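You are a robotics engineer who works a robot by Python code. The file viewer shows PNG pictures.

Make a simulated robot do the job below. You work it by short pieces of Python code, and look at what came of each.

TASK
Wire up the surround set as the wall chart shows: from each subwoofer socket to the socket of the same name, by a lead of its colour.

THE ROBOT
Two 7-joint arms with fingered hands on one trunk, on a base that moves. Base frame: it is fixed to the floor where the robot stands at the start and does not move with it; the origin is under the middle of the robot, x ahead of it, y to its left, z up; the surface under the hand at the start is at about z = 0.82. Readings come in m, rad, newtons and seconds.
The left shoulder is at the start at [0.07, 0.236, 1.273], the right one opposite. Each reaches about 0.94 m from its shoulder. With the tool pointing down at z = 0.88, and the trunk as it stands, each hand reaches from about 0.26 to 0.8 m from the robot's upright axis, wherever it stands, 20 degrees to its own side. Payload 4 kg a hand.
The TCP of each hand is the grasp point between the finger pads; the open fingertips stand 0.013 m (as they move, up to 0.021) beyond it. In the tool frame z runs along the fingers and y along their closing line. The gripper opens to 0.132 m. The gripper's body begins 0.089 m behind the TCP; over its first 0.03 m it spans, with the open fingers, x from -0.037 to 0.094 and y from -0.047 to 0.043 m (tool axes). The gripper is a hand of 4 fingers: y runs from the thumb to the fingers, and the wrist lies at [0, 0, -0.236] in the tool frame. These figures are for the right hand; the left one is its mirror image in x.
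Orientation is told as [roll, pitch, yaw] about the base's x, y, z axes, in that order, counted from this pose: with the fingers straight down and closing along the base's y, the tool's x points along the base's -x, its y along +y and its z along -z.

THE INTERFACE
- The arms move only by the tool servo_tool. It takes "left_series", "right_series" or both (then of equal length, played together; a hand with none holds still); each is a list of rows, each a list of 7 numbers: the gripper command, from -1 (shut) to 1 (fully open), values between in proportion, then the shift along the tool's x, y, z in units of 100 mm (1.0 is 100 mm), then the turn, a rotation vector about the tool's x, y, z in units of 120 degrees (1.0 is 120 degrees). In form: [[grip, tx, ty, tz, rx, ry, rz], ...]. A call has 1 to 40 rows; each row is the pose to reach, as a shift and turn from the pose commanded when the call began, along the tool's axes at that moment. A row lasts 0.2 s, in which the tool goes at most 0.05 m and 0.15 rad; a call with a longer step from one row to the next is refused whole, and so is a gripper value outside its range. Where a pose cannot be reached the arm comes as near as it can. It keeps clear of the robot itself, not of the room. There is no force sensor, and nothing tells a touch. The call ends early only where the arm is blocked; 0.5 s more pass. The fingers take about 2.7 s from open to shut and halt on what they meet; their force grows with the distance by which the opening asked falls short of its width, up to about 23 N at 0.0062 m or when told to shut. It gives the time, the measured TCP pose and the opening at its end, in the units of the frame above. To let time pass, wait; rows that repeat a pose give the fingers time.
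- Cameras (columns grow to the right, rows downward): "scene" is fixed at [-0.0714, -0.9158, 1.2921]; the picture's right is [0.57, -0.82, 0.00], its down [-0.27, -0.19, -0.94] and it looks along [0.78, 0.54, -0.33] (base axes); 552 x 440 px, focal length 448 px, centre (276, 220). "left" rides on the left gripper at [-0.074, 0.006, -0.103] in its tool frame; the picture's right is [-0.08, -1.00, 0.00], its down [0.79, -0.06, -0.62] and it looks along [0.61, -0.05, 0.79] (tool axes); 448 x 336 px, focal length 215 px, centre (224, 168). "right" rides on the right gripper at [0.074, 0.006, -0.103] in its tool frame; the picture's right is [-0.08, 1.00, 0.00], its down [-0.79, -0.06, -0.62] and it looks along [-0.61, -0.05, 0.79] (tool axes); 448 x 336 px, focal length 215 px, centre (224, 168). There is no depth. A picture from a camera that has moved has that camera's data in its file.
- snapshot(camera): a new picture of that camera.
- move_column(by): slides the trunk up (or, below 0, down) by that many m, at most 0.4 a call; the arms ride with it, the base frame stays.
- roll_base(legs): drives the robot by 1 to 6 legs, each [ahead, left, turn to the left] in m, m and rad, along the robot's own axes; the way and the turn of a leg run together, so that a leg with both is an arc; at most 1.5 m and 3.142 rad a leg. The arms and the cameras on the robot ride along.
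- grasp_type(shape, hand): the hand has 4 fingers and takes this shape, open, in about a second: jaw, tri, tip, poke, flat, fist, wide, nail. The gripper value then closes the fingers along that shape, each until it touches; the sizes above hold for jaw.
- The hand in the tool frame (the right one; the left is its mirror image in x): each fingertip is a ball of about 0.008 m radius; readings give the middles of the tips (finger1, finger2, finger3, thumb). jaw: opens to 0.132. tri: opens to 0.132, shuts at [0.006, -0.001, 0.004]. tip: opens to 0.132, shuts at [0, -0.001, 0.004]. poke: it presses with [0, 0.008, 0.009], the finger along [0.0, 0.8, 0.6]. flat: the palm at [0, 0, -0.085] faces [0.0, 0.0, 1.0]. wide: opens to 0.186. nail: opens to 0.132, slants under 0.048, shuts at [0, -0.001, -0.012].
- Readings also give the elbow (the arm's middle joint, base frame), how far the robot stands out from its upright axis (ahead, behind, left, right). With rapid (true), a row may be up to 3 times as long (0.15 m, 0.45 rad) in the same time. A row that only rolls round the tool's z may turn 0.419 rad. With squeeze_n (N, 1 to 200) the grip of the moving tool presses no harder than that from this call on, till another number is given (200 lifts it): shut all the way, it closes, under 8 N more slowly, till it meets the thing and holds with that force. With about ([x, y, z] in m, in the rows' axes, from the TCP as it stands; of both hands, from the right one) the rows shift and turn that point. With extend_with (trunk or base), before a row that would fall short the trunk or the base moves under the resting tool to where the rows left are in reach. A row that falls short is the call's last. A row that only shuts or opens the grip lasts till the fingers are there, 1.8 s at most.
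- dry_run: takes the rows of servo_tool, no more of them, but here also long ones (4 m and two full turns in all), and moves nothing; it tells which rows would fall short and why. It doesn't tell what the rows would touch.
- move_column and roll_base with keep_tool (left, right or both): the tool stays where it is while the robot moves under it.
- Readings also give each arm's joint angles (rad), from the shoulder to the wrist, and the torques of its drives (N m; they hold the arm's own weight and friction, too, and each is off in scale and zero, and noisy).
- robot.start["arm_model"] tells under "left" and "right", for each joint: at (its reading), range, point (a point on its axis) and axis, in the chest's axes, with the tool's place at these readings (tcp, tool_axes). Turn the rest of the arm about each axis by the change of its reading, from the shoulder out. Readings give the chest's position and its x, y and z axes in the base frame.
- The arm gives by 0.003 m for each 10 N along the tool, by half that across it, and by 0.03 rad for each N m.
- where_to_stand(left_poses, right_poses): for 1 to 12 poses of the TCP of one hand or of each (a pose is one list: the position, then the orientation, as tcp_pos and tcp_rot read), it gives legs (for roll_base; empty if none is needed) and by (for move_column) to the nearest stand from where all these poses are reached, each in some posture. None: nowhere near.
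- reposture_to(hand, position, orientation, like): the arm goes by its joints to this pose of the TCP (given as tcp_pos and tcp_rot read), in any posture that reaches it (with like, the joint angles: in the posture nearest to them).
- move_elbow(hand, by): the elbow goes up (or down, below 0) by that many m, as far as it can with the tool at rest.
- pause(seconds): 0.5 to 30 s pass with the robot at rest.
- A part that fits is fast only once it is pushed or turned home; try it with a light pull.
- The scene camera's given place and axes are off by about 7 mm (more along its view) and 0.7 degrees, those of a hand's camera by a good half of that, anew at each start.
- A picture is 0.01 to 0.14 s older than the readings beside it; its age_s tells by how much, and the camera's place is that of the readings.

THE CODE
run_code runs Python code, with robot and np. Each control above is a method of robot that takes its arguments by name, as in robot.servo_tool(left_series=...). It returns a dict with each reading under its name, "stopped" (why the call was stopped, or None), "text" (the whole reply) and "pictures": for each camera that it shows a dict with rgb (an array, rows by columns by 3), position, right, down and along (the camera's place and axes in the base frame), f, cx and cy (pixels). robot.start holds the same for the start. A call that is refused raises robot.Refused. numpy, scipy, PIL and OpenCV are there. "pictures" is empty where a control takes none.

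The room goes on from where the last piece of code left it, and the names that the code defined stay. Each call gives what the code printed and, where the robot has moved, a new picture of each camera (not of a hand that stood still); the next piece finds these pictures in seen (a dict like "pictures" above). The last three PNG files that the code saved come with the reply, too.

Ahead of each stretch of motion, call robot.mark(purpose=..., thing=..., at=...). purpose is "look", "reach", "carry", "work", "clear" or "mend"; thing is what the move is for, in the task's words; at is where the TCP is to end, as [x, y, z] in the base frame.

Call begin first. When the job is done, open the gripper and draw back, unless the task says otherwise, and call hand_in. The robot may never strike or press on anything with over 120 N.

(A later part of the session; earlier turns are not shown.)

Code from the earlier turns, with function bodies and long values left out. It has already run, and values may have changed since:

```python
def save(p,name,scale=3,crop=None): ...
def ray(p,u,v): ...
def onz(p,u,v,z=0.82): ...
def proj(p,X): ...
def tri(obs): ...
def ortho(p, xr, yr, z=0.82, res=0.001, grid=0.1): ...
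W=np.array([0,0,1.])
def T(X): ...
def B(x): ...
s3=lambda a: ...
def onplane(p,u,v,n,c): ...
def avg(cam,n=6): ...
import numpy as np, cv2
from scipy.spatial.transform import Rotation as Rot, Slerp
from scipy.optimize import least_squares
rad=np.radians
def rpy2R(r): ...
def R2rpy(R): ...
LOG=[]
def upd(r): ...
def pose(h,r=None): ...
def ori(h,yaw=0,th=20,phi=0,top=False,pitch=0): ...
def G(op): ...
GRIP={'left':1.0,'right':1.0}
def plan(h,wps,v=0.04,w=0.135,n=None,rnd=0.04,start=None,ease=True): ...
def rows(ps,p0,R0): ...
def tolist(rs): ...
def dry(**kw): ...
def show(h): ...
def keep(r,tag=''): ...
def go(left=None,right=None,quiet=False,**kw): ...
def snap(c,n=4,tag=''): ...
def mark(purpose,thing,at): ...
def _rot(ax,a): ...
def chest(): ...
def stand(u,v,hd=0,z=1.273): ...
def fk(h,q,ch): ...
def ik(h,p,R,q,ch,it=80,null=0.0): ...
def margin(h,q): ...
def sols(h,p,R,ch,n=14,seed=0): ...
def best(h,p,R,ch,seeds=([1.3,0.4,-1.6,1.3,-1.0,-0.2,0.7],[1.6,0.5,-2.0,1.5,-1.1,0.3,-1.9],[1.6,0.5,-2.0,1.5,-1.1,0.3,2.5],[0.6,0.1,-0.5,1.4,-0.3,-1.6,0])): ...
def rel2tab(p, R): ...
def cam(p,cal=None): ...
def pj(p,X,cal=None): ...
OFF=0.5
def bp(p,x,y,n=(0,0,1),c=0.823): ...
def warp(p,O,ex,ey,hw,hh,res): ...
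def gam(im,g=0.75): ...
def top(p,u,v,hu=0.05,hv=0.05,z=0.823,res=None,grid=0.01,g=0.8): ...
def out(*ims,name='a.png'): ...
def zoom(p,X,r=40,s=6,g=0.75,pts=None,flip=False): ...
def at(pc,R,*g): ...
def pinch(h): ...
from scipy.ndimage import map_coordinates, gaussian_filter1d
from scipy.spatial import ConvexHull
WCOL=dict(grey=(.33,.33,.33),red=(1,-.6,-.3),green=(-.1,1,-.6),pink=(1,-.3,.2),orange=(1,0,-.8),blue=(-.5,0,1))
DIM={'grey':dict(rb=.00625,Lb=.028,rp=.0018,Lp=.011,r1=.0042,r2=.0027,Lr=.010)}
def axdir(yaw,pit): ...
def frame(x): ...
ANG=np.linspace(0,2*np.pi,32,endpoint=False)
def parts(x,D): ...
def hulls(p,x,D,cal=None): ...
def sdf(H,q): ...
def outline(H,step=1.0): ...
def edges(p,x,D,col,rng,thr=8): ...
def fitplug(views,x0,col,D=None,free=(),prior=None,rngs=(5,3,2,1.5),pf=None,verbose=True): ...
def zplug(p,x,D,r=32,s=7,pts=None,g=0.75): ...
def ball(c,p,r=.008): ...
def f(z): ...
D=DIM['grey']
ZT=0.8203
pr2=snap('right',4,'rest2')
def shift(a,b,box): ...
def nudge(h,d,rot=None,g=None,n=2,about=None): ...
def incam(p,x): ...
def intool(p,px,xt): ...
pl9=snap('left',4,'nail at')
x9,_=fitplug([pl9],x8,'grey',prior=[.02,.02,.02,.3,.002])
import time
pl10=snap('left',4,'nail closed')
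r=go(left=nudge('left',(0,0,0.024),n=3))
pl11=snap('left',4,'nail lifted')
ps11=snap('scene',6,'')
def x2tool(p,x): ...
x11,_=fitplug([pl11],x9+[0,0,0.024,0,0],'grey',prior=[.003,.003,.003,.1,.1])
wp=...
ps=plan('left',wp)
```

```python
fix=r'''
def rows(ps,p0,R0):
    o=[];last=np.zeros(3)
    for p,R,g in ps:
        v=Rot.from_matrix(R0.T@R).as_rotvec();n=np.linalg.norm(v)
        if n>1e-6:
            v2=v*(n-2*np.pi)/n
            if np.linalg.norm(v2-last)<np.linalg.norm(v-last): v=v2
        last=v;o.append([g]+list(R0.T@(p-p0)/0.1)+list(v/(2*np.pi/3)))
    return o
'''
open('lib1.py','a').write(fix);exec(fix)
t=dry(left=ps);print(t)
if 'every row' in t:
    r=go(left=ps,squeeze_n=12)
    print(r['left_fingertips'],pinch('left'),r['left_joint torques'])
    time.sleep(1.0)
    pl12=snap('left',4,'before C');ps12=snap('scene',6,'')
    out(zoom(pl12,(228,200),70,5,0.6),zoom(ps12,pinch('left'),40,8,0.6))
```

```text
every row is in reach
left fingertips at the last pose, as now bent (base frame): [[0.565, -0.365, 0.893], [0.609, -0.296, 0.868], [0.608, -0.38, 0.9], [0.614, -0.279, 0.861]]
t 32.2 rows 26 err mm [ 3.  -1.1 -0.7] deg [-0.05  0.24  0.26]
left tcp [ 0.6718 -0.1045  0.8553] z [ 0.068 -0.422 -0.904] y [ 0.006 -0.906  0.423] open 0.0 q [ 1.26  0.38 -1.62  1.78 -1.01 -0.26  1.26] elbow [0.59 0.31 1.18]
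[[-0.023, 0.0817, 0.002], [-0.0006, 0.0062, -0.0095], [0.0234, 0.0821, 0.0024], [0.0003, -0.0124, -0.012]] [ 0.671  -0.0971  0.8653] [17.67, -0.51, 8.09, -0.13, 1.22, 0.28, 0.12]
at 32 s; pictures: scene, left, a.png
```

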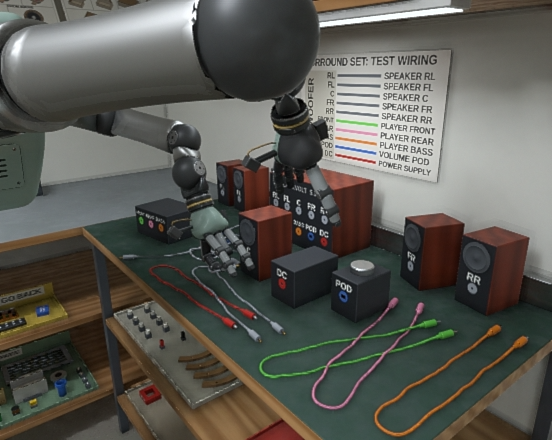

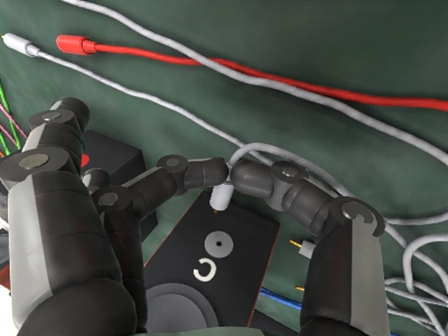

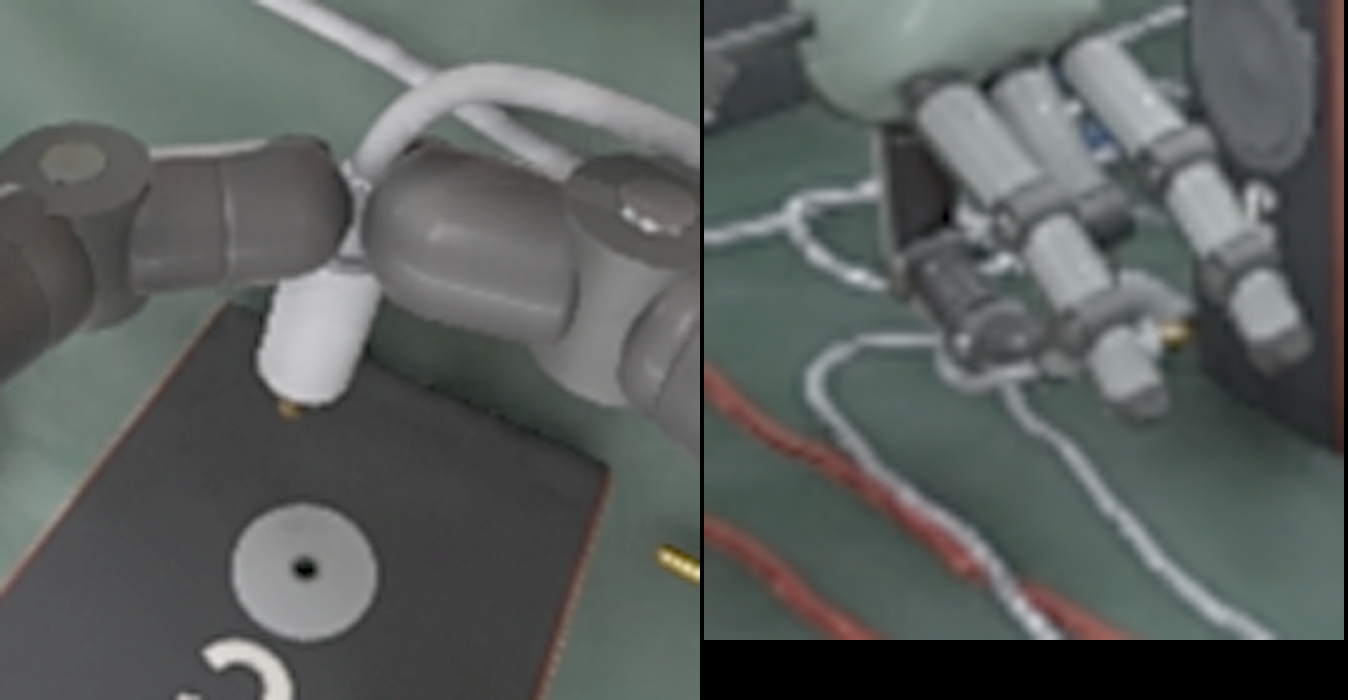

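```python
lib5=r'''
RING=0.011
def ringpts(X,yaw,R,ang=ANG):
    l=np.array([-np.sin(yaw),np.cos(yaw),0]);return np.array(X)+R*(np.cos(ang)[:,None]*l+np.sin(ang)[:,None]*W)
def ringedges(p,X,yaw,R,col,rng,excl=(),thr=6,sign=1):
    ang=np.linspace(0,2*np.pi,72,endpoint=False);q=pj(p,ringpts(X,yaw,R,ang));t=np.roll(q,-1,0)-np.roll(q,1,0);n=np.stack([t[:,1],-t[:,0]],1);n/=np.linalg.norm(n,axis=1)[:,None]
    n*=np.sign(((q-q.mean(0))*n).sum(1))[:,None]
    ok=np.ones(len(q),bool)
    for H in excl: ok&=sdf(H,q)>2.0
    q,n=q[ok],n[ok];I=sign*(p['rgb'].astype(float)@np.array(WCOL[col]));ts=np.arange(-rng-1,rng+1.01,.25);S=q[:,None]+ts[None,:,None]*n[:,None]
    pr=map_coordinates(I,[S[...,1],S[...,0]],order=1,mode='nearest');g=-gaussian_filter1d(pr,2.0,axis=1,order=1,mode='nearest')*4
    j=g[:,4:-4].argmax(1)+4;ii=np.arange(len(q));g0,g1,g2=g[ii,j-1],g[ii,j],g[ii,j+1]
    t=ts[j]+.25*np.clip(.5*(g0-g2)/np.minimum(g0-2*g1+g2,-1e-6),-1,1)
    return (q+t[:,None]*n)[g1>max(thr,0.35*np.percentile(g1,80))]
def ringres(p,X,yaw,R,e,cal=None):
    "distance in px of edge points from the ring"
    o,M=cam(p,cal);d=np.c_[(e[:,0]-p['cx']+OFF)/p['f'],(e[:,1]-p['cy']+OFF)/p['f'],np.ones(len(e))]@M.T;n=axdir(yaw,0)
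    P=o+d*(((X-o)@n)/(d@n))[:,None];v=P-X;v/=np.linalg.norm(v,axis=1)[:,None];tn=np.cross(n,v)
    q=pj(p,X+R*v,cal);t=pj(p,X+R*v+1e-4*tn,cal)-q;t/=np.linalg.norm(t,axis=1)[:,None];nn=np.stack([t[:,1],-t[:,0]],1);nn*=np.sign(((q-pj(p,X,cal))*nn).sum(1))[:,None]
    return ((e-q)*nn).sum(1)
def fitring(p,X0,yaw,col,R=None,excl=(),sig=(.02,.02,.02),rngs=(6,3,1.5),verbose=True,freeyaw=False):
    R=R or RING;X0=np.array(X0,float);z=np.r_[X0,yaw]
    for rng in rngs:
        e=ringedges(p,z[:3],z[3],R,col,rng,excl)
        def f(z):
            r=ringres(p,z[:3],z[3],R,e);s=0.3*rng if rng>2 else 0.3
            return np.r_[np.sign(r)*np.sqrt(s*s*np.log1p((r/s)**2))/0.4,(z[:3]-X0)/np.array(sig),(z[3]-yaw)/(0.2 if freeyaw else 1e-4)]
        so=least_squares(f,z,x_scale=[.001,.001,.001,.01],max_nfev=30);z=so.x
    if verbose: print('ring',z[:3],'yaw %.1f'%np.degrees(z[3]),'sd mm',(np.sqrt(np.diag(np.linalg.inv(so.jac.T@so.jac)))[:3]*1e3).round(2),'n',len(e),'mad %.2f'%np.median(np.abs(ringres(p,z[:3],z[3],R,e))))
    return z[:3],e
def balls(p):
    pp,R=p['pose'];t=pp+p['tips']@R.T;o=[]
    for c,r in ((t[1],.0078),(t[3],.009)):
        oo,M=cam(p);d=(c-oo)/np.linalg.norm(c-oo);e1=np.cross(d,M[:,1]);e1/=np.linalg.norm(e1);e2=np.cross(d,e1)
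        q=pj(p,c+r*(np.cos(ANG)[:,None]*e1+np.sin(ANG)[:,None]*e2));o.append(q[ConvexHull(q).vertices])
    return o
_edges=edges
def edges(p,x,D,col,rng,thr=8):
    res=_edges(p,x,D,col,rng,thr)
    if 'tips' in p:
        for H in balls(p): res=[e[sdf(H,e)>1.5] if len(e) else e for e in res]
    return res
'''
open('lib5.py','w').write(lib5);exec(lib5)
X0=bp(pl12,219,243.5,(1,0,0),0.752);print(X0)
for R in (.010,.011,.012): Xs,e=fitring(pl12,X0,0,'grey',R=R,freeyaw=True)
print('face foot',bp(pl12,203,190.5,c=ZT),bp(pl12,279.5,223,c=ZT))
def carry(p1,x,p2):
    "the plug's pose if it had kept its place in the hand from picture p1 to p2"
    o,M=cam(p1);o2,M2=cam(p2);Q=M2@M.T;a,l,w=frame(x);a=Q@a;l=Q@l;y=np.r_[o2+Q@(np.array(x[:3])-o),np.arctan2(a[1],a[0]),np.arcsin(a[2])]
    if len(x)>5: _,l0,w0=frame(y);y=np.r_[y,np.arctan2(l@w0,l@l0)]
    return y
xc=carry(pl11,x11,pl12);print(xc[:3],np.degrees(xc[3:]))
neck=xc[:3]-axdir(*xc[3:])*0.031
x12,_=fitplug([pl12],xc,'grey',prior=[.005,.005,.005,.3,.3],pf=lambda x:(x[:3]-axdir(*x[3:5])*0.031-neck)/0.0012,rngs=(6,4,3,2,1.5))
x12b,_=fitplug([pl12],x12,'grey',prior=[.005,.005,.005,.3,.3])
out(zplug(pl12,x12,D,32,9,g=0.8),zplug(pl12,x12b,D,32,9,g=0.8))
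```

```text
[ 0.752  -0.0971  0.8626]
ring [ 0.7309 -0.0937  0.8736] yaw -0.8 sd mm [0.55 0.11 0.28] n 72 mad 0.07
ring [ 0.7448 -0.0963  0.8664] yaw -0.8 sd mm [0.6  0.12 0.31] n 72 mad 0.07
ring [ 0.7588 -0.0988  0.8591] yaw -0.8 sd mm [0.66 0.13 0.34] n 72 mad 0.07
face foot [ 0.7508 -0.1356  0.8203] [ 0.7509 -0.0579  0.8203]
[ 0.7039 -0.0969  0.8636] [1.4584 4.7859]
plug front [ 0.7036 -0.1017  0.8618] yaw,pitch [-7.3  1.7] sd mm [0.7  0.21 0.5 ] [0.5 1.6] n [57] mad [0.09] {}
plug front [ 0.704  -0.1018  0.8616] yaw,pitch [-7.2  1.9] sd mm [1.22 0.34 0.76] [0.6 1.9] n [57] mad [0.08] {}
at 32 s; pictures: a.png
```

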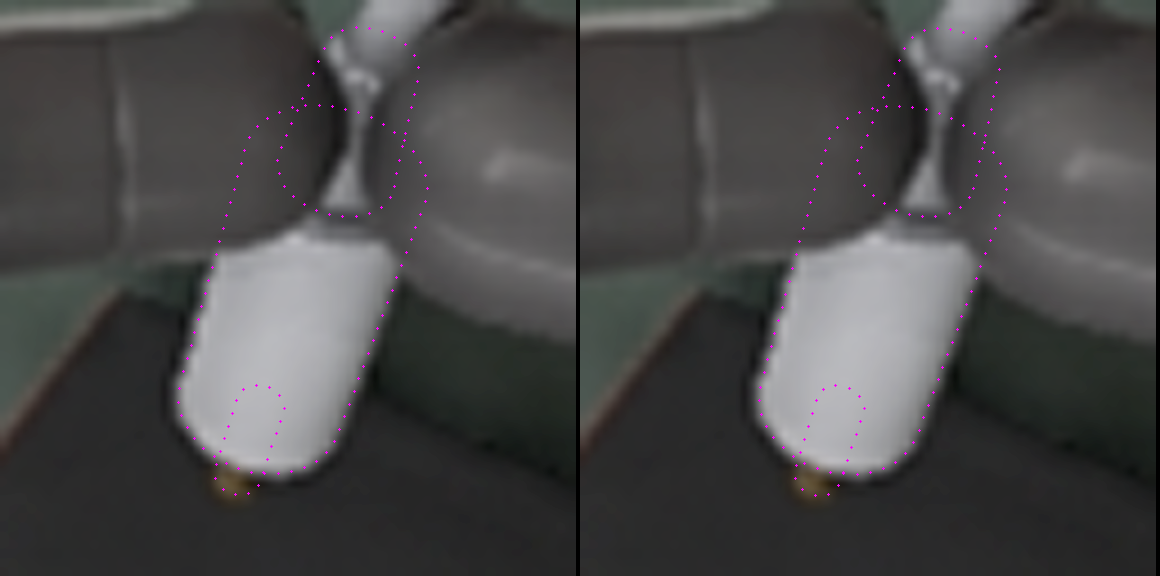

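```python
RING=0.0114
Xs,e=fitring(pl12,X0,0,'grey')
tipf=lambda x,D:np.array(x[:3])+axdir(*x[3:5])*D['Lp']
x12[3]-=rad(1)
t0=tipf(x12,D);d=Xs+[-0.0065,0,0]-t0;print(d)
mark('work','grey lead into socket C of speaker C',pose('left')[0]+d+[0.016,0,0])
ps=nudge('left',d,rot=(0,-2,3),n=4,about=t0);ps=plan('left',[ps[-1]],v=0.012)
r=go(left=ps);print(r['left_fingertips'],r['left_joint torques'])
time.sleep(.5);pl13=snap('left',4,'near C')
xc=carry(pl12,x12,pl13);neck=xc[:3]-axdir(*xc[3:])*0.031
x13,_=fitplug([pl13],xc,'grey',prior=[.002,.002,.002,.1,.1],pf=lambda x:(x[:3]-axdir(*x[3:5])*0.031-neck)/0.0008,rngs=(3,2,1.5))
Xs13,e=fitring(pl13,Xs,0,'grey',excl=hulls(pl13,x13,D),rngs=(4,2,1.5))
print('tip-socket mm',(tipf(x13,D)-Xs13)*1e3)
out(zplug(pl13,x13,D,36,9,pts=ringpts(Xs13,0,RING),g=0.9))
```

```text
ring [ 0.7502 -0.0972  0.8635] yaw -0.0 sd mm [0.58 0.12 0.3 ] n 72 mad 0.06
[0.0302 0.0059 0.0015]
t 33.7 rows 5 err mm [-1.5  1.2  0.9] deg [-0.    0.11 -0.26]
left tcp [ 0.701  -0.0996  0.8562] z [ 0.118 -0.418 -0.901] y [ 0.035 -0.905  0.424] open 0.0 q [ 1.29  0.38 -1.63  1.73 -0.98 -0.27  1.26] elbow [0.59 0.3  1.18]
[[-0.0229, 0.0822, 0.0011], [-0.0006, 0.0062, -0.0095], [0.0234, 0.0838, 0.0012], [0.0003, -0.0124, -0.012]] [18.05, 0.33, 8.13, 0.16, 1.23, 0.05, 0.14]
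plug front [ 0.7341 -0.0955  0.863 ] yaw,pitch [-2.2  1.8] sd mm [0.66 0.2  0.5 ] [0.8 1.7] n [50] mad [0.11] {}
ring [ 0.7515 -0.0973  0.8642] yaw -0.0 sd mm [0.56 0.13 0.31] n 57 mad 0.09
tip-socket mm [-7.4132  1.3613 -0.9375]
at 34 s; pictures: scene, left, a.png
```

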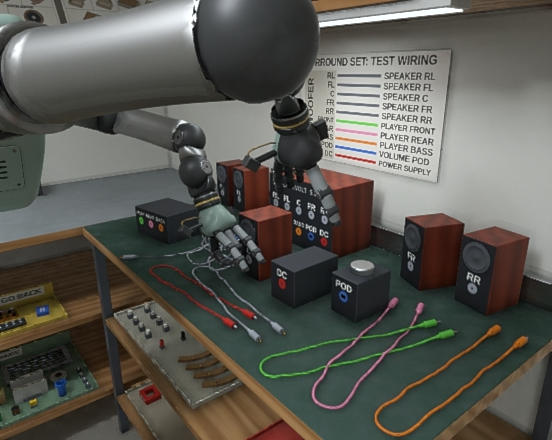

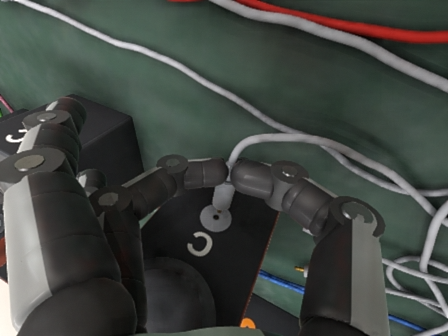

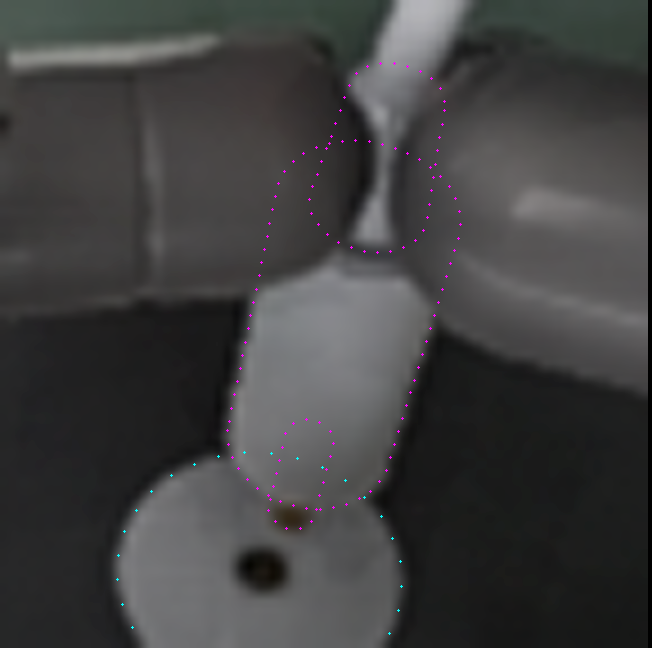

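```python
def look(h,col,pprev,xprev,Xs,syaw=0,tag='',D=None,nk=0.031,rcol=None,sn=0.0008):
    D=D or DIM[col];time.sleep(.4);p=snap(h,4,tag)
    xc=carry(pprev,xprev,p);neck=xc[:3]-axdir(*xc[3:5])*nk
    x,_=fitplug([p],xc,col,D,prior=[.003,.003,.003,.12,.12,.1][:len(xc)],pf=lambda x:(x[:3]-axdir(*x[3:5])*nk-neck)/sn,rngs=(4,2,1.5))
    X,e=fitring(p,Xs,syaw,rcol or col,excl=hulls(p,x,D)+balls(p),rngs=(4,2,1.5),sig=(.002,.002,.002))
    Q=Rot.from_euler('z',syaw).as_matrix();print('tip-socket mm (along,left,up)',((tipf(x,D)-X)@Q*1e3).round(1),'yaw err %.1f'%np.degrees(x[3]-syaw))
    return p,x,X
r=go(left=nudge('left',(0.0064,-0.0014,0.0009),n=2));print(r['left_fingertips'],r['left_joint torques'])
pl14,x14,Xs14=look('left','grey',pl13,x13,Xs13)
out(zplug(pl14,x14,D,36,9,pts=ringpts(Xs14,0,RING),g=0.8))
```

```text
t 34.6 rows 2 err mm [-2.  -0.6 -1.2] deg [ 0.1   0.18 -0.22]
left tcp [ 0.7053 -0.1016  0.8559] z [ 0.113 -0.417 -0.902] y [ 0.033 -0.906  0.422] open 0.0 q [ 1.29  0.37 -1.63  1.71 -0.98 -0.26  1.25] elbow [0.6  0.3  1.18]
[[-0.0225, 0.0846, 0.0009], [-0.0006, 0.0062, -0.0095], [0.0234, 0.0838, 0.0012], [0.0003, -0.0124, -0.012]] [21.03, 1.79, 9.89, -2.38, 1.9, -0.89, 0.15]
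plug front [ 0.7367 -0.096   0.8625] yaw,pitch [-1.6  1.8] sd mm [0.7  0.19 0.55] [0.8 1.8] n [47] mad [0.09] {}
ring [ 0.7502 -0.0978  0.8635] yaw -0.0 sd mm [0.55 0.12 0.31] n 54 mad 0.07
tip-socket mm (along,left,up) [-3.5  1.5 -0.7] yaw err -1.6
at 35 s; pictures: scene, left, a.png
```

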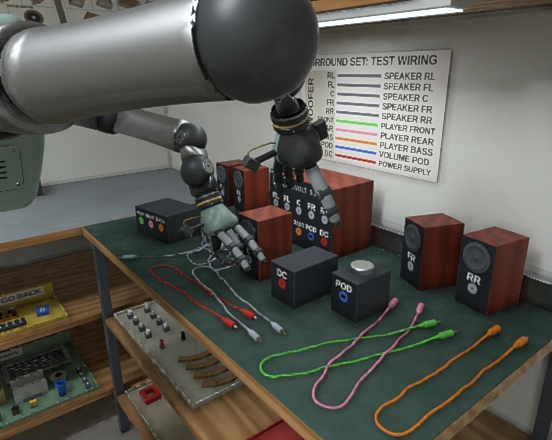

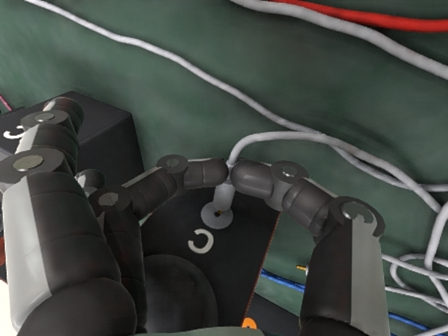

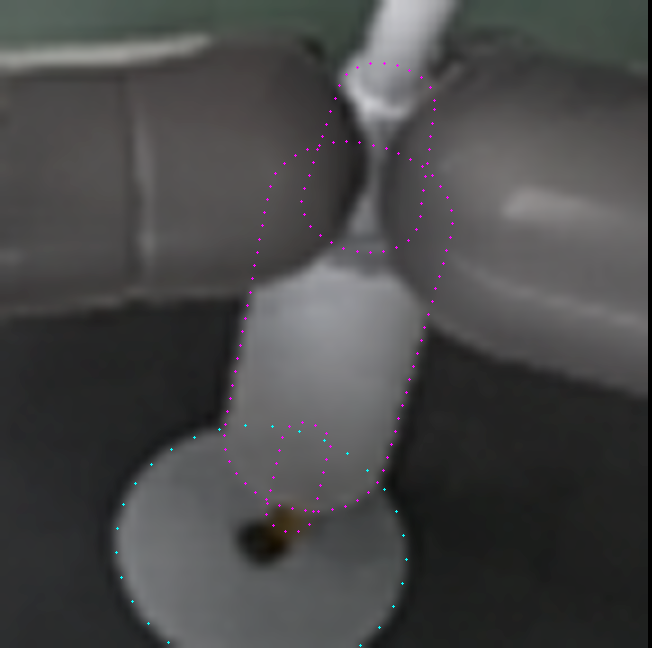

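```python
def getv(t,key): return np.array(eval([l for l in t.split('\n') if l.startswith(key+':')][0].split(':')[1]))
def jac(h,q,X,ch=None):
    p,R,pts,axs=fk(h,q,ch or chest());return np.cross(axs,p+R@np.array(X)-pts)
q=getv(LOG[-1],'left_joint angles');dt=getv(LOG[-1],'left_joint torques')-getv(LOG[-2],'left_joint torques');print(dt)
sg=np.array([.6,.6,.4,.4,.1,.1,.06])
for nm,X in dict(pin=(0.042,-.002,-.009),palm=(0.037,0,-.1),palm2=(0.037,0.02,-.085),palm3=(0.037,0.0,-.125),mid=(0.032,.06,-.04),spare=(.031,.083,0)).items():
    J=jac('left',q,X);F,*_=np.linalg.lstsq(J/sg[:,None],-dt/sg,rcond=None);print(nm,'force on hand',F.round(1),'resid',((J@F+dt)/sg).round(1))
ps14=snap('scene',8,'');pr14=snap('right',6,'')
out(zoom(ps14,pinch('left')+[0,0,0.05],50,8,0.6))
```

```text
[ 2.98  1.46  1.76 -2.54  0.67 -0.94  0.01]
pin force on hand [-5.  -0.  -1.2] resid [ 0.7  0.2  0.3 -1.8  0.1  1.3  0.8]
palm force on hand [-7.6  0.2 -0.9] resid [ 0.2 -0.4 -0.1 -0.   0.1 -0.   0.7]
palm2 force on hand [-6.7  0.2 -1.1] resid [ 0.5 -0.2 -0.1 -0.5 -0.4 -0.2 -1.5]
palm3 force on hand [-8.5  0.2 -0.9] resid [-0.  -0.6 -0.4  0.6  0.1 -0.8  0.7]
mid force on hand [-4.4 -0.5 -2. ] resid [ 0.9 -0.  -0.1 -2.  -0.3 -1.  -4.2]
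spare force on hand [-3.4 -1.  -2.4] resid [ 1.  -0.1 -0.  -2.7 -0.1 -1.3 -4.8]
at 35 s; pictures: a.png
```

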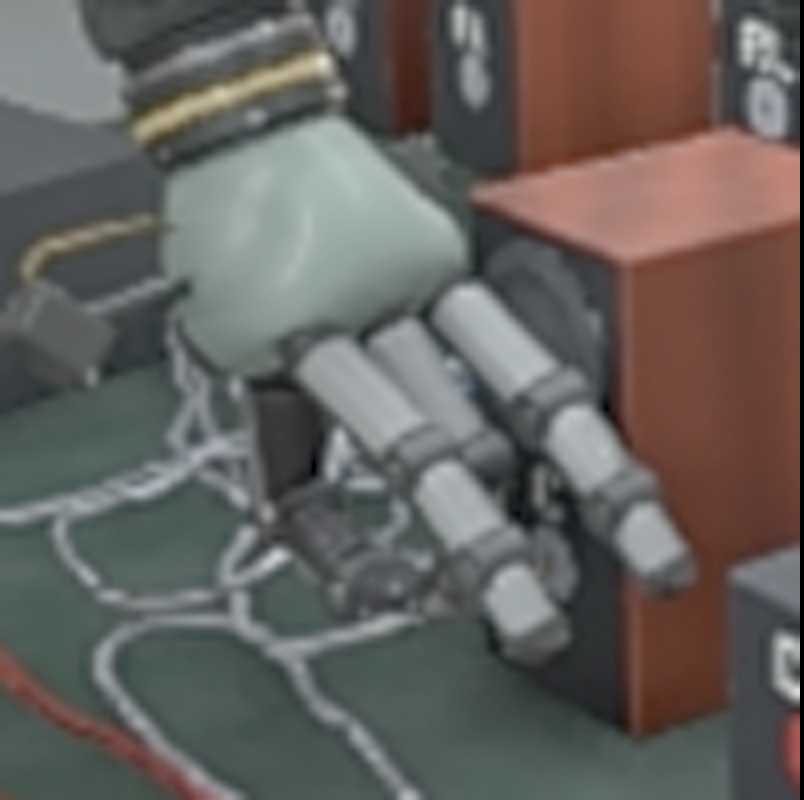

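```python
def toolpts(h,pts,ps=None):
    p,R=ps or pose(h);return p+np.array(pts)@R.T
g=np.array([[x,y,z] for x in(0.04,) for y in(-.04,-.02,0,.02,.04) for z in(-.085,-.1,-.12,-.138)])
out(zoom(ps14,pinch('left')+[0,0.03,0.09],32,10,0.55,toolpts('left',g)),zoom(ps14,pose('right')[0]-0.12*pose('right')[1][:,2],55,6,0.55),gam(pr14['rgb'],.7))
```

```text
at 35 s; pictures: a.png
```

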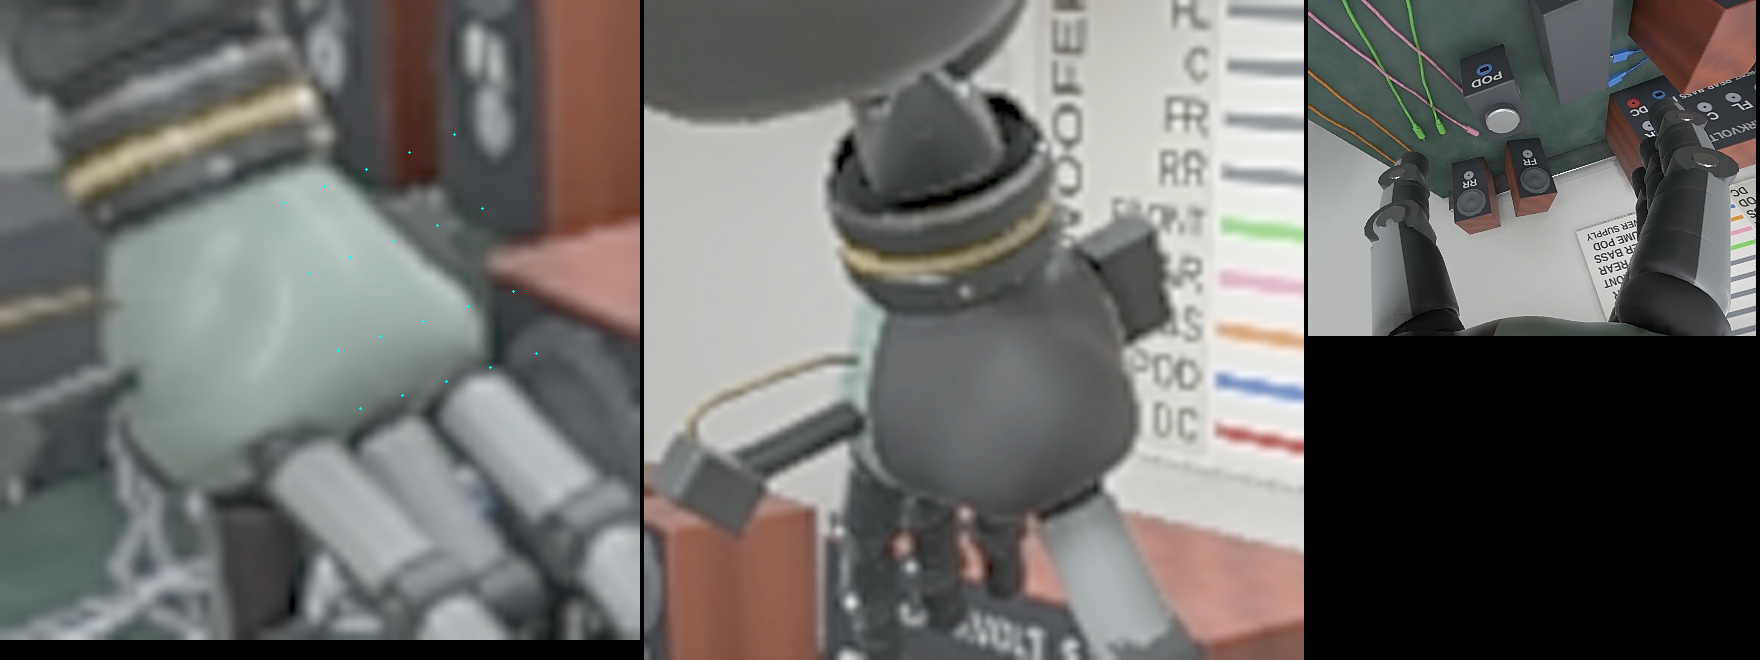

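```python
print('C',shift(pr2,pr14,(335,0,440,85)),'DCbox',shift(pr2,pr14,(225,0,310,105)),'POD',shift(pr2,pr14,(140,40,220,140)),'sub',shift(pr2,pr14,(395,85,447,130)))
print('scene C',shift(ps11,ps14,(262,202,296,283)),'sub',shift(ps11,ps14,(345,175,378,250)))
def rel(p,X): o,M=cam(p);return (X-o)@M
print(rel(pl13,Xs13),rel(pl14,Xs14),cam(pl14)[1]@(rel(pl13,Xs13)-rel(pl14,Xs14))*1e3)
print(rel(pl13,x13[:3]),rel(pl14,x14[:3]))
a=pl13['rgb'].astype(int);b=pl14['rgb'].astype(int)
out(zoom(pl13,(222,205),22,13,.8),zoom(pl14,(222,205),22,13,.8))
```

```text
C [-0.07 -0.08] DCbox [-0.03  0.09] POD [0.12 0.02] sub [-0.05 -0.17]
scene C [0.12 0.01] sub [ 0. -0.]
[-0.0058  0.0355  0.1549] [-0.0048  0.0328  0.1523] [ 3.8301 -0.4547  0.2579]
[-0.0017  0.0232  0.1431] [-0.0013  0.0234  0.1431]
at 35 s; pictures: a.png
```

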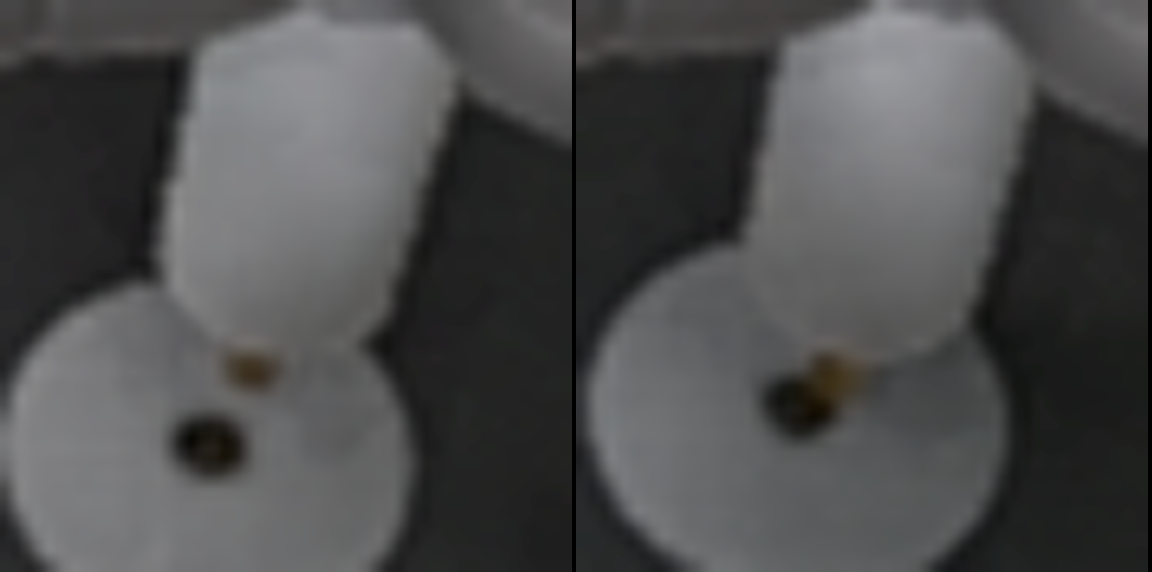

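```python
r=go(left=nudge('left',(-0.004,-0.0004,0.0007),rot=(-7,0,0),n=2,about=tipf(x14,D)));print(r['left_fingertips'],r['left_joint torques'])
pl15,x15,Xs15=look('left','grey',pl14,x14,Xs14)
out(zplug(pl15,x15,D,36,9,pts=ringpts(Xs15,0,RING),g=0.8),zoom(pl15,(222,205),22,13,.8))
```

```text
t 36.2 rows 2 err mm [ 2.1  1.  -0.3] deg [ 0.19 -0.11  0.23]
left tcp [ 0.7034 -0.1018  0.857 ] z [ 0.117 -0.52  -0.846] y [ 0.035 -0.849  0.527] open 0.0 q [ 1.23  0.46 -1.6   1.75 -0.86 -0.24  1.16] elbow [0.58 0.33 1.17]
[[-0.0227, 0.0789, 0.0033], [-0.0006, 0.0062, -0.0095], [0.0224, 0.0791, 0.0031], [0.0, -0.0115, -0.0124]] [17.99, 0.35, 8.31, 0.48, 1.34, 0.25, 0.23]
plug front [ 0.7362 -0.0953  0.8636] yaw,pitch [-0.3  3. ] sd mm [0.71 0.27 0.6 ] [1.1 1.9] n [42] mad [0.13] {}
ring [ 0.7508 -0.0975  0.863 ] yaw -0.0 sd mm [0.56 0.16 0.3 ] n 54 mad 0.07
tip-socket mm (along,left,up) [-4.7  2.2  1.1] yaw err -0.3
at 36 s; pictures: scene, left, a.png
```

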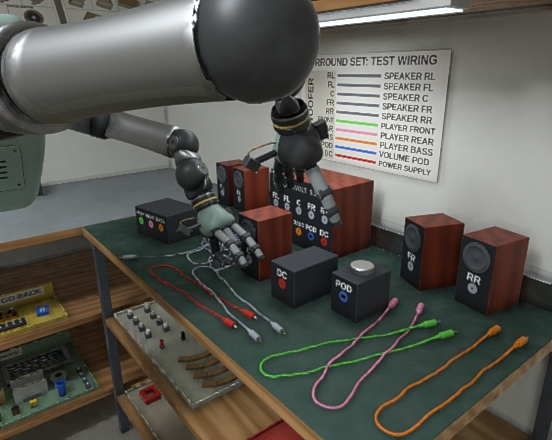

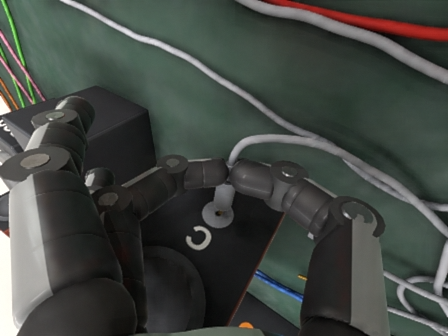

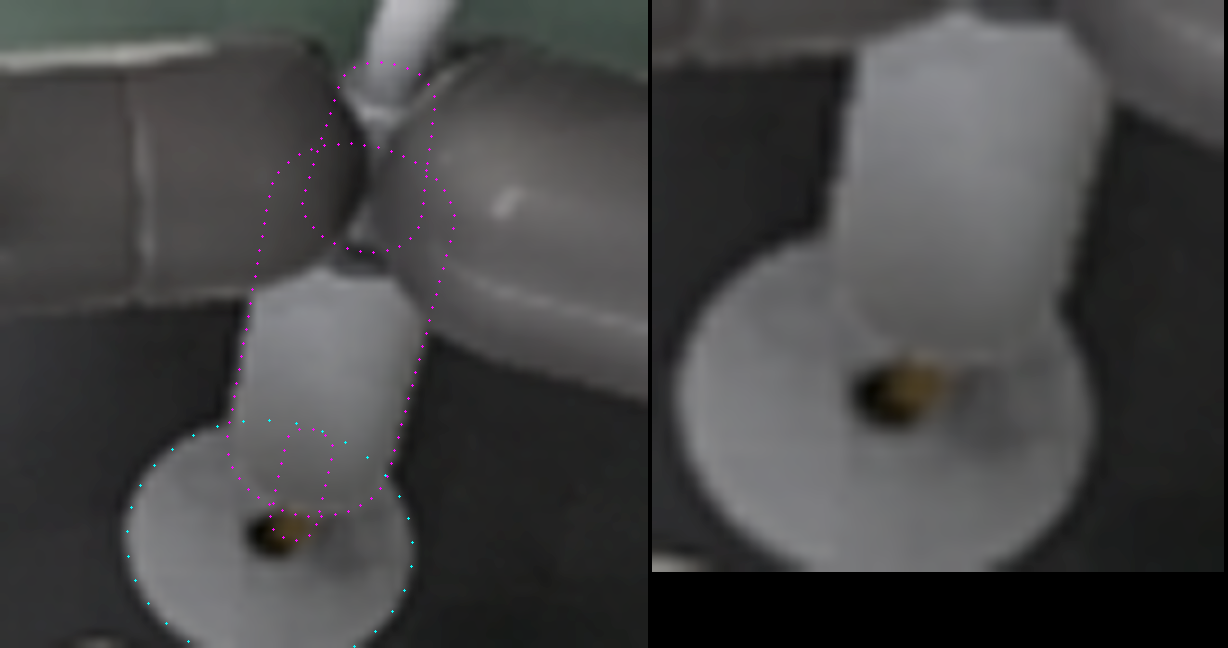

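```python
def seq(h,*steps,g=None):
    "rows of small shifts in the table frame, each from the pose as it stands"
    p,R=pose(h);return [(p+np.array(d,float),R,GRIP[h] if g is None else g) for d in steps]
def force(h,t1,t0,X=(0,0,-.01)):
    q=getv(t1,h+'_joint angles');dt=getv(t1,h+'_joint torques')-getv(t0,h+'_joint torques');sg=np.array([.6,.6,.4,.4,.12,.12,.08])
    J=jac(h,q,X);F,*_=np.linalg.lstsq(J/sg[:,None],-dt/sg,rcond=None);print('force on hand',F.round(1),'resid',((J@F+dt)/sg).round(1));return F
T0=LOG[-1]
r=go(left=seq('left',(0,-.0019,-.0002),(.003,-.0019,-.0002),(.006,-.0019,-.0002)));force('left',LOG[-1],T0,(.04,0,-.01))
pl16,x16,Xs16=look('left','grey',pl15,x15,Xs15)
out(zplug(pl16,x16,D,36,9,pts=ringpts(Xs16,0,RING),g=0.8),zoom(pl16,(222,205),22,13,.8))
```

```text
t 37.3 rows 3 err mm [-3.4  0.7 -1.7] deg [ 0.11  0.01 -0.05]
left tcp [ 0.706  -0.103   0.8551] z [ 0.116 -0.519 -0.847] y [ 0.035 -0.85   0.525] open 0.0 q [ 1.23  0.45 -1.6   1.73 -0.87 -0.23  1.16] elbow [0.58 0.32 1.17]
force on hand [-3.5 -0.  -0.6] resid [ 0.9 -0.6 -0.2 -0.8 -0.4  0.3 -0.8]
plug front [ 0.7395 -0.0971  0.8645] yaw,pitch [0.5 5. ] sd mm [0.73 0.29 0.52] [1.1 1.8] n [52] mad [0.12] {}
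ring [ 0.7507 -0.098   0.8637] yaw -0.0 sd mm [0.55 0.15 0.3 ] n 54 mad 0.08
tip-socket mm (along,left,up) [-1.2  0.9  1.7] yaw err 0.5
at 37 s; pictures: scene, left, a.png
```

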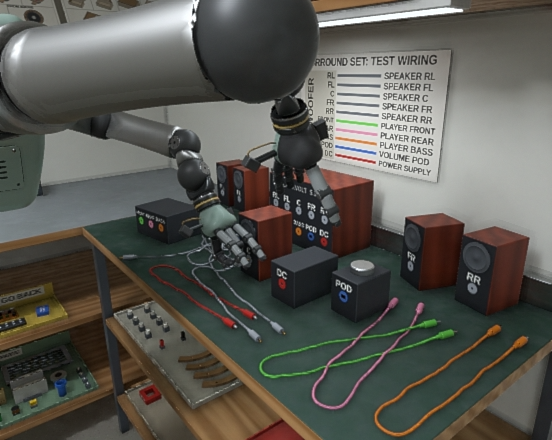

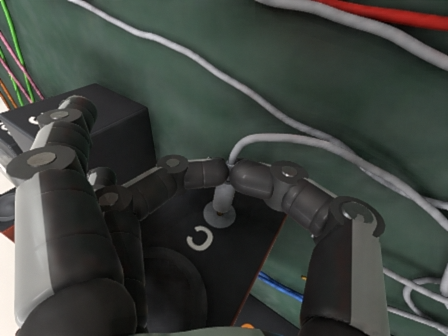

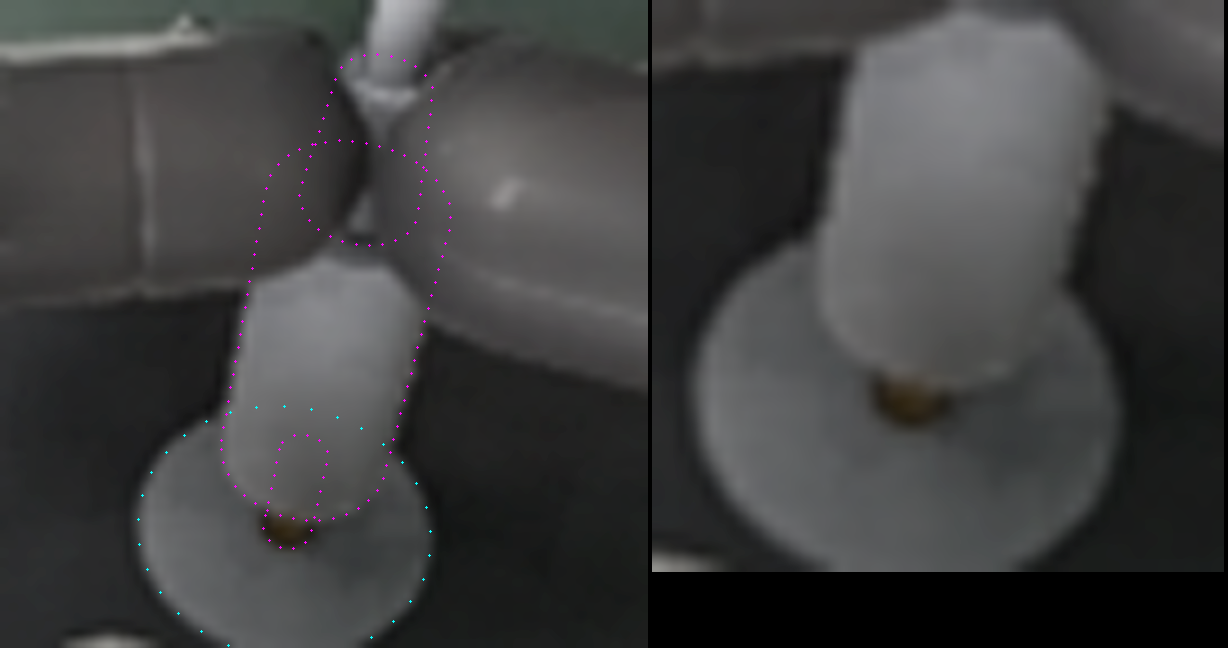

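```python
RING=0.01113
r=go(left=seq('left',(.003,0,.0008),(.006,0,.0015),(.008,0,.0015)));force('left',LOG[-1],T0,(.04,0,-.01));print(r['left_fingertips'])
pl17,x17,Xs17=look('left','grey',pl16,x16,Xs16+[-.003,.001,.0017])
out(zplug(pl17,x17,D,36,9,pts=ringpts(Xs17,0,RING),g=0.8),zoom(pl17,(222,200),22,13,.8))
```

```text
t 38.2 rows 3 err mm [ 0.8 -0.3  1.7] deg [-0.01  0.06 -0.06]
left tcp [ 0.7147 -0.1033  0.8583] z [ 0.115 -0.519 -0.847] y [ 0.035 -0.85   0.525] open 0.0 q [ 1.24  0.44 -1.6   1.7  -0.87 -0.21  1.15] elbow [0.58 0.32 1.17]
force on hand [-4.8  0.3 -0.6] resid [ 0.   0.7  0.2 -1.1  0.1  1.  -0.5]
[[-0.023, 0.0785, 0.0044], [-0.0006, 0.0062, -0.0095], [0.0229, 0.0789, 0.004], [0.0, -0.0115, -0.0124]]
plug front [ 0.7462 -0.0958  0.8647] yaw,pitch [1.4 4.7] sd mm [0.66 0.21 0.55] [0.8 1.8] n [41] mad [0.11] {}
ring [ 0.7523 -0.0956  0.8654] yaw -0.0 sd mm [0.55 0.15 0.31] n 54 mad 0.11
tip-socket mm (along,left,up) [3.8 0.1 0.2] yaw err 1.4
at 38 s; pictures: scene, left, a.png
```

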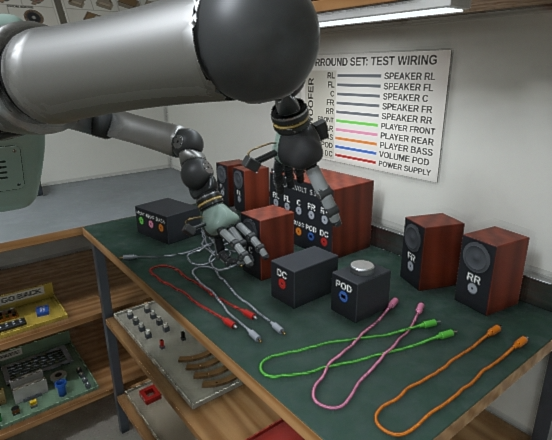

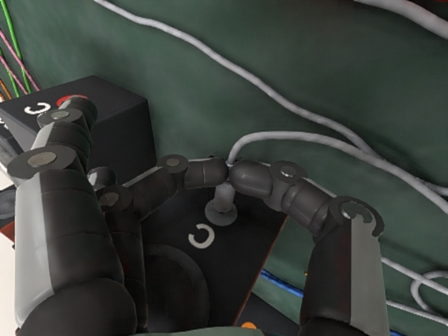

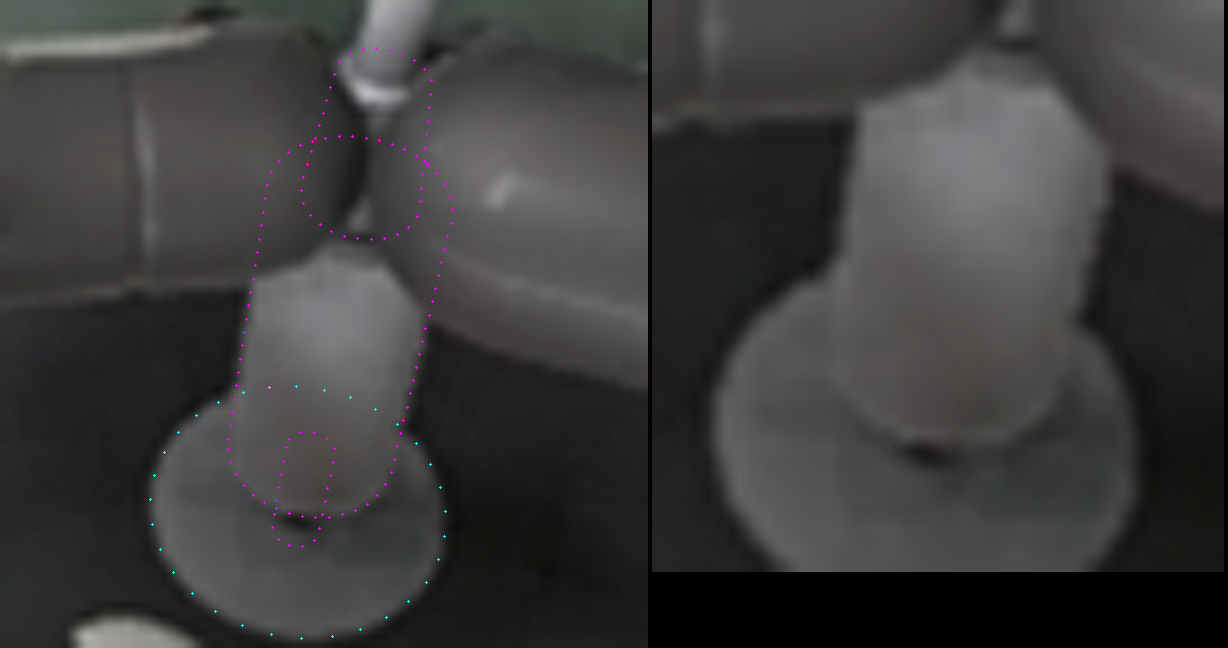

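```python
pr17=snap('right',6,'');ps17=snap('scene',8,'')
print('C',shift(pr14,pr17,(335,0,440,85)),'DCbox',shift(pr14,pr17,(225,0,310,105)))
for X in ((0.85,-0.135,0.97),(0.85,-0.135,0.822)): print(pj(pr17,np.array(X)+[.005,0,0])-pj(pr17,X))
out(zoom(pr14,(380,55),60,5),zoom(pr17,(380,55),60,5),zoom(ps17,(0.8,-0.1,0.9),50,6))
```

```text
C [-1.79  4.67] DCbox [ 0.01 -0.24]
[-1.5136  2.9323]
[-0.5102  3.0587]
at 38 s; pictures: a.png
```

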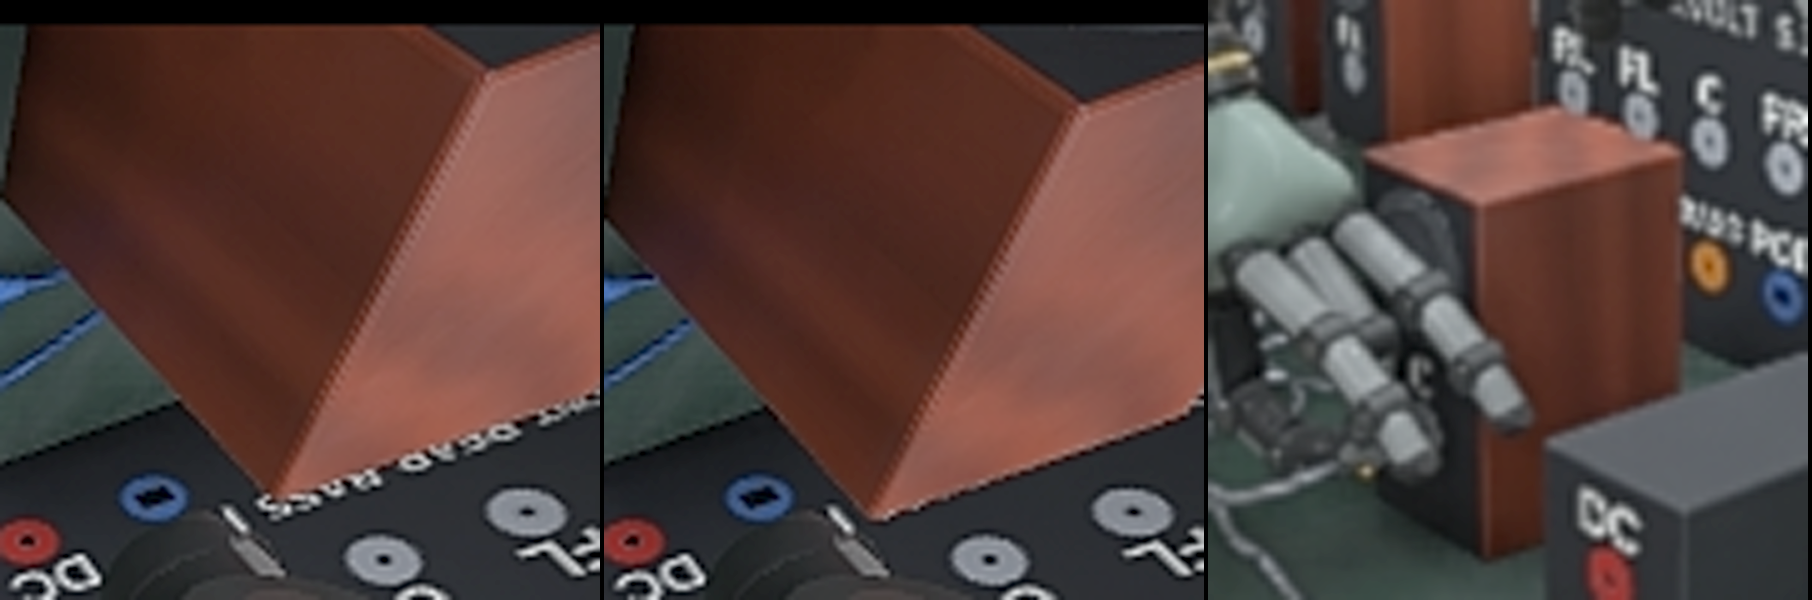

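```python
Rc=ori('right',0,12)
ps=plan('right',[((0.79,-0.13,1.05),ori('right',0,14,-3),G(0.12)),((0.808,-0.097,1.00),Rc,G(0.115)),((0.818,-0.097,0.945),Rc,G(0.115))],rnd=0.03)
t=dry(right=ps);print(t)
if 'every row' in t:
    mark('reach','speaker C, to hold it steady',(0.818,-0.097,0.945))
    r=go(right=ps);print(r['right_joint torques'])
    pr18=snap('right',4,'over C');out(gam(cv2.resize(pr18['rgb'],None,fx=2,fy=2,interpolation=cv2.INTER_CUBIC)))
```

```text
every row is in reach
right fingertips at the last pose, as now bent (base frame): [[0.755, -0.254, 0.936], [0.776, -0.26, 0.941], [0.798, -0.267, 0.946], [0.732, -0.403, 0.942]]
t 41.0 rows 10 err mm [-0.4  1.9  1.9] deg [ 0.   -0.09  0.04]
right tcp [ 0.8176 -0.0951  0.9469] z [ 0.209  0.    -0.978] y [-0.001  1.     0.   ] open 0.113 q [ 1.83  0.26 -2.03  1.54 -1.13  0.06  1.29] elbow [ 0.62 -0.33  1.35]
[22.26, 1.33, 8.24, -1.72, 0.18, -0.22, 0.04]
at 41 s; pictures: scene, right, a.png
```

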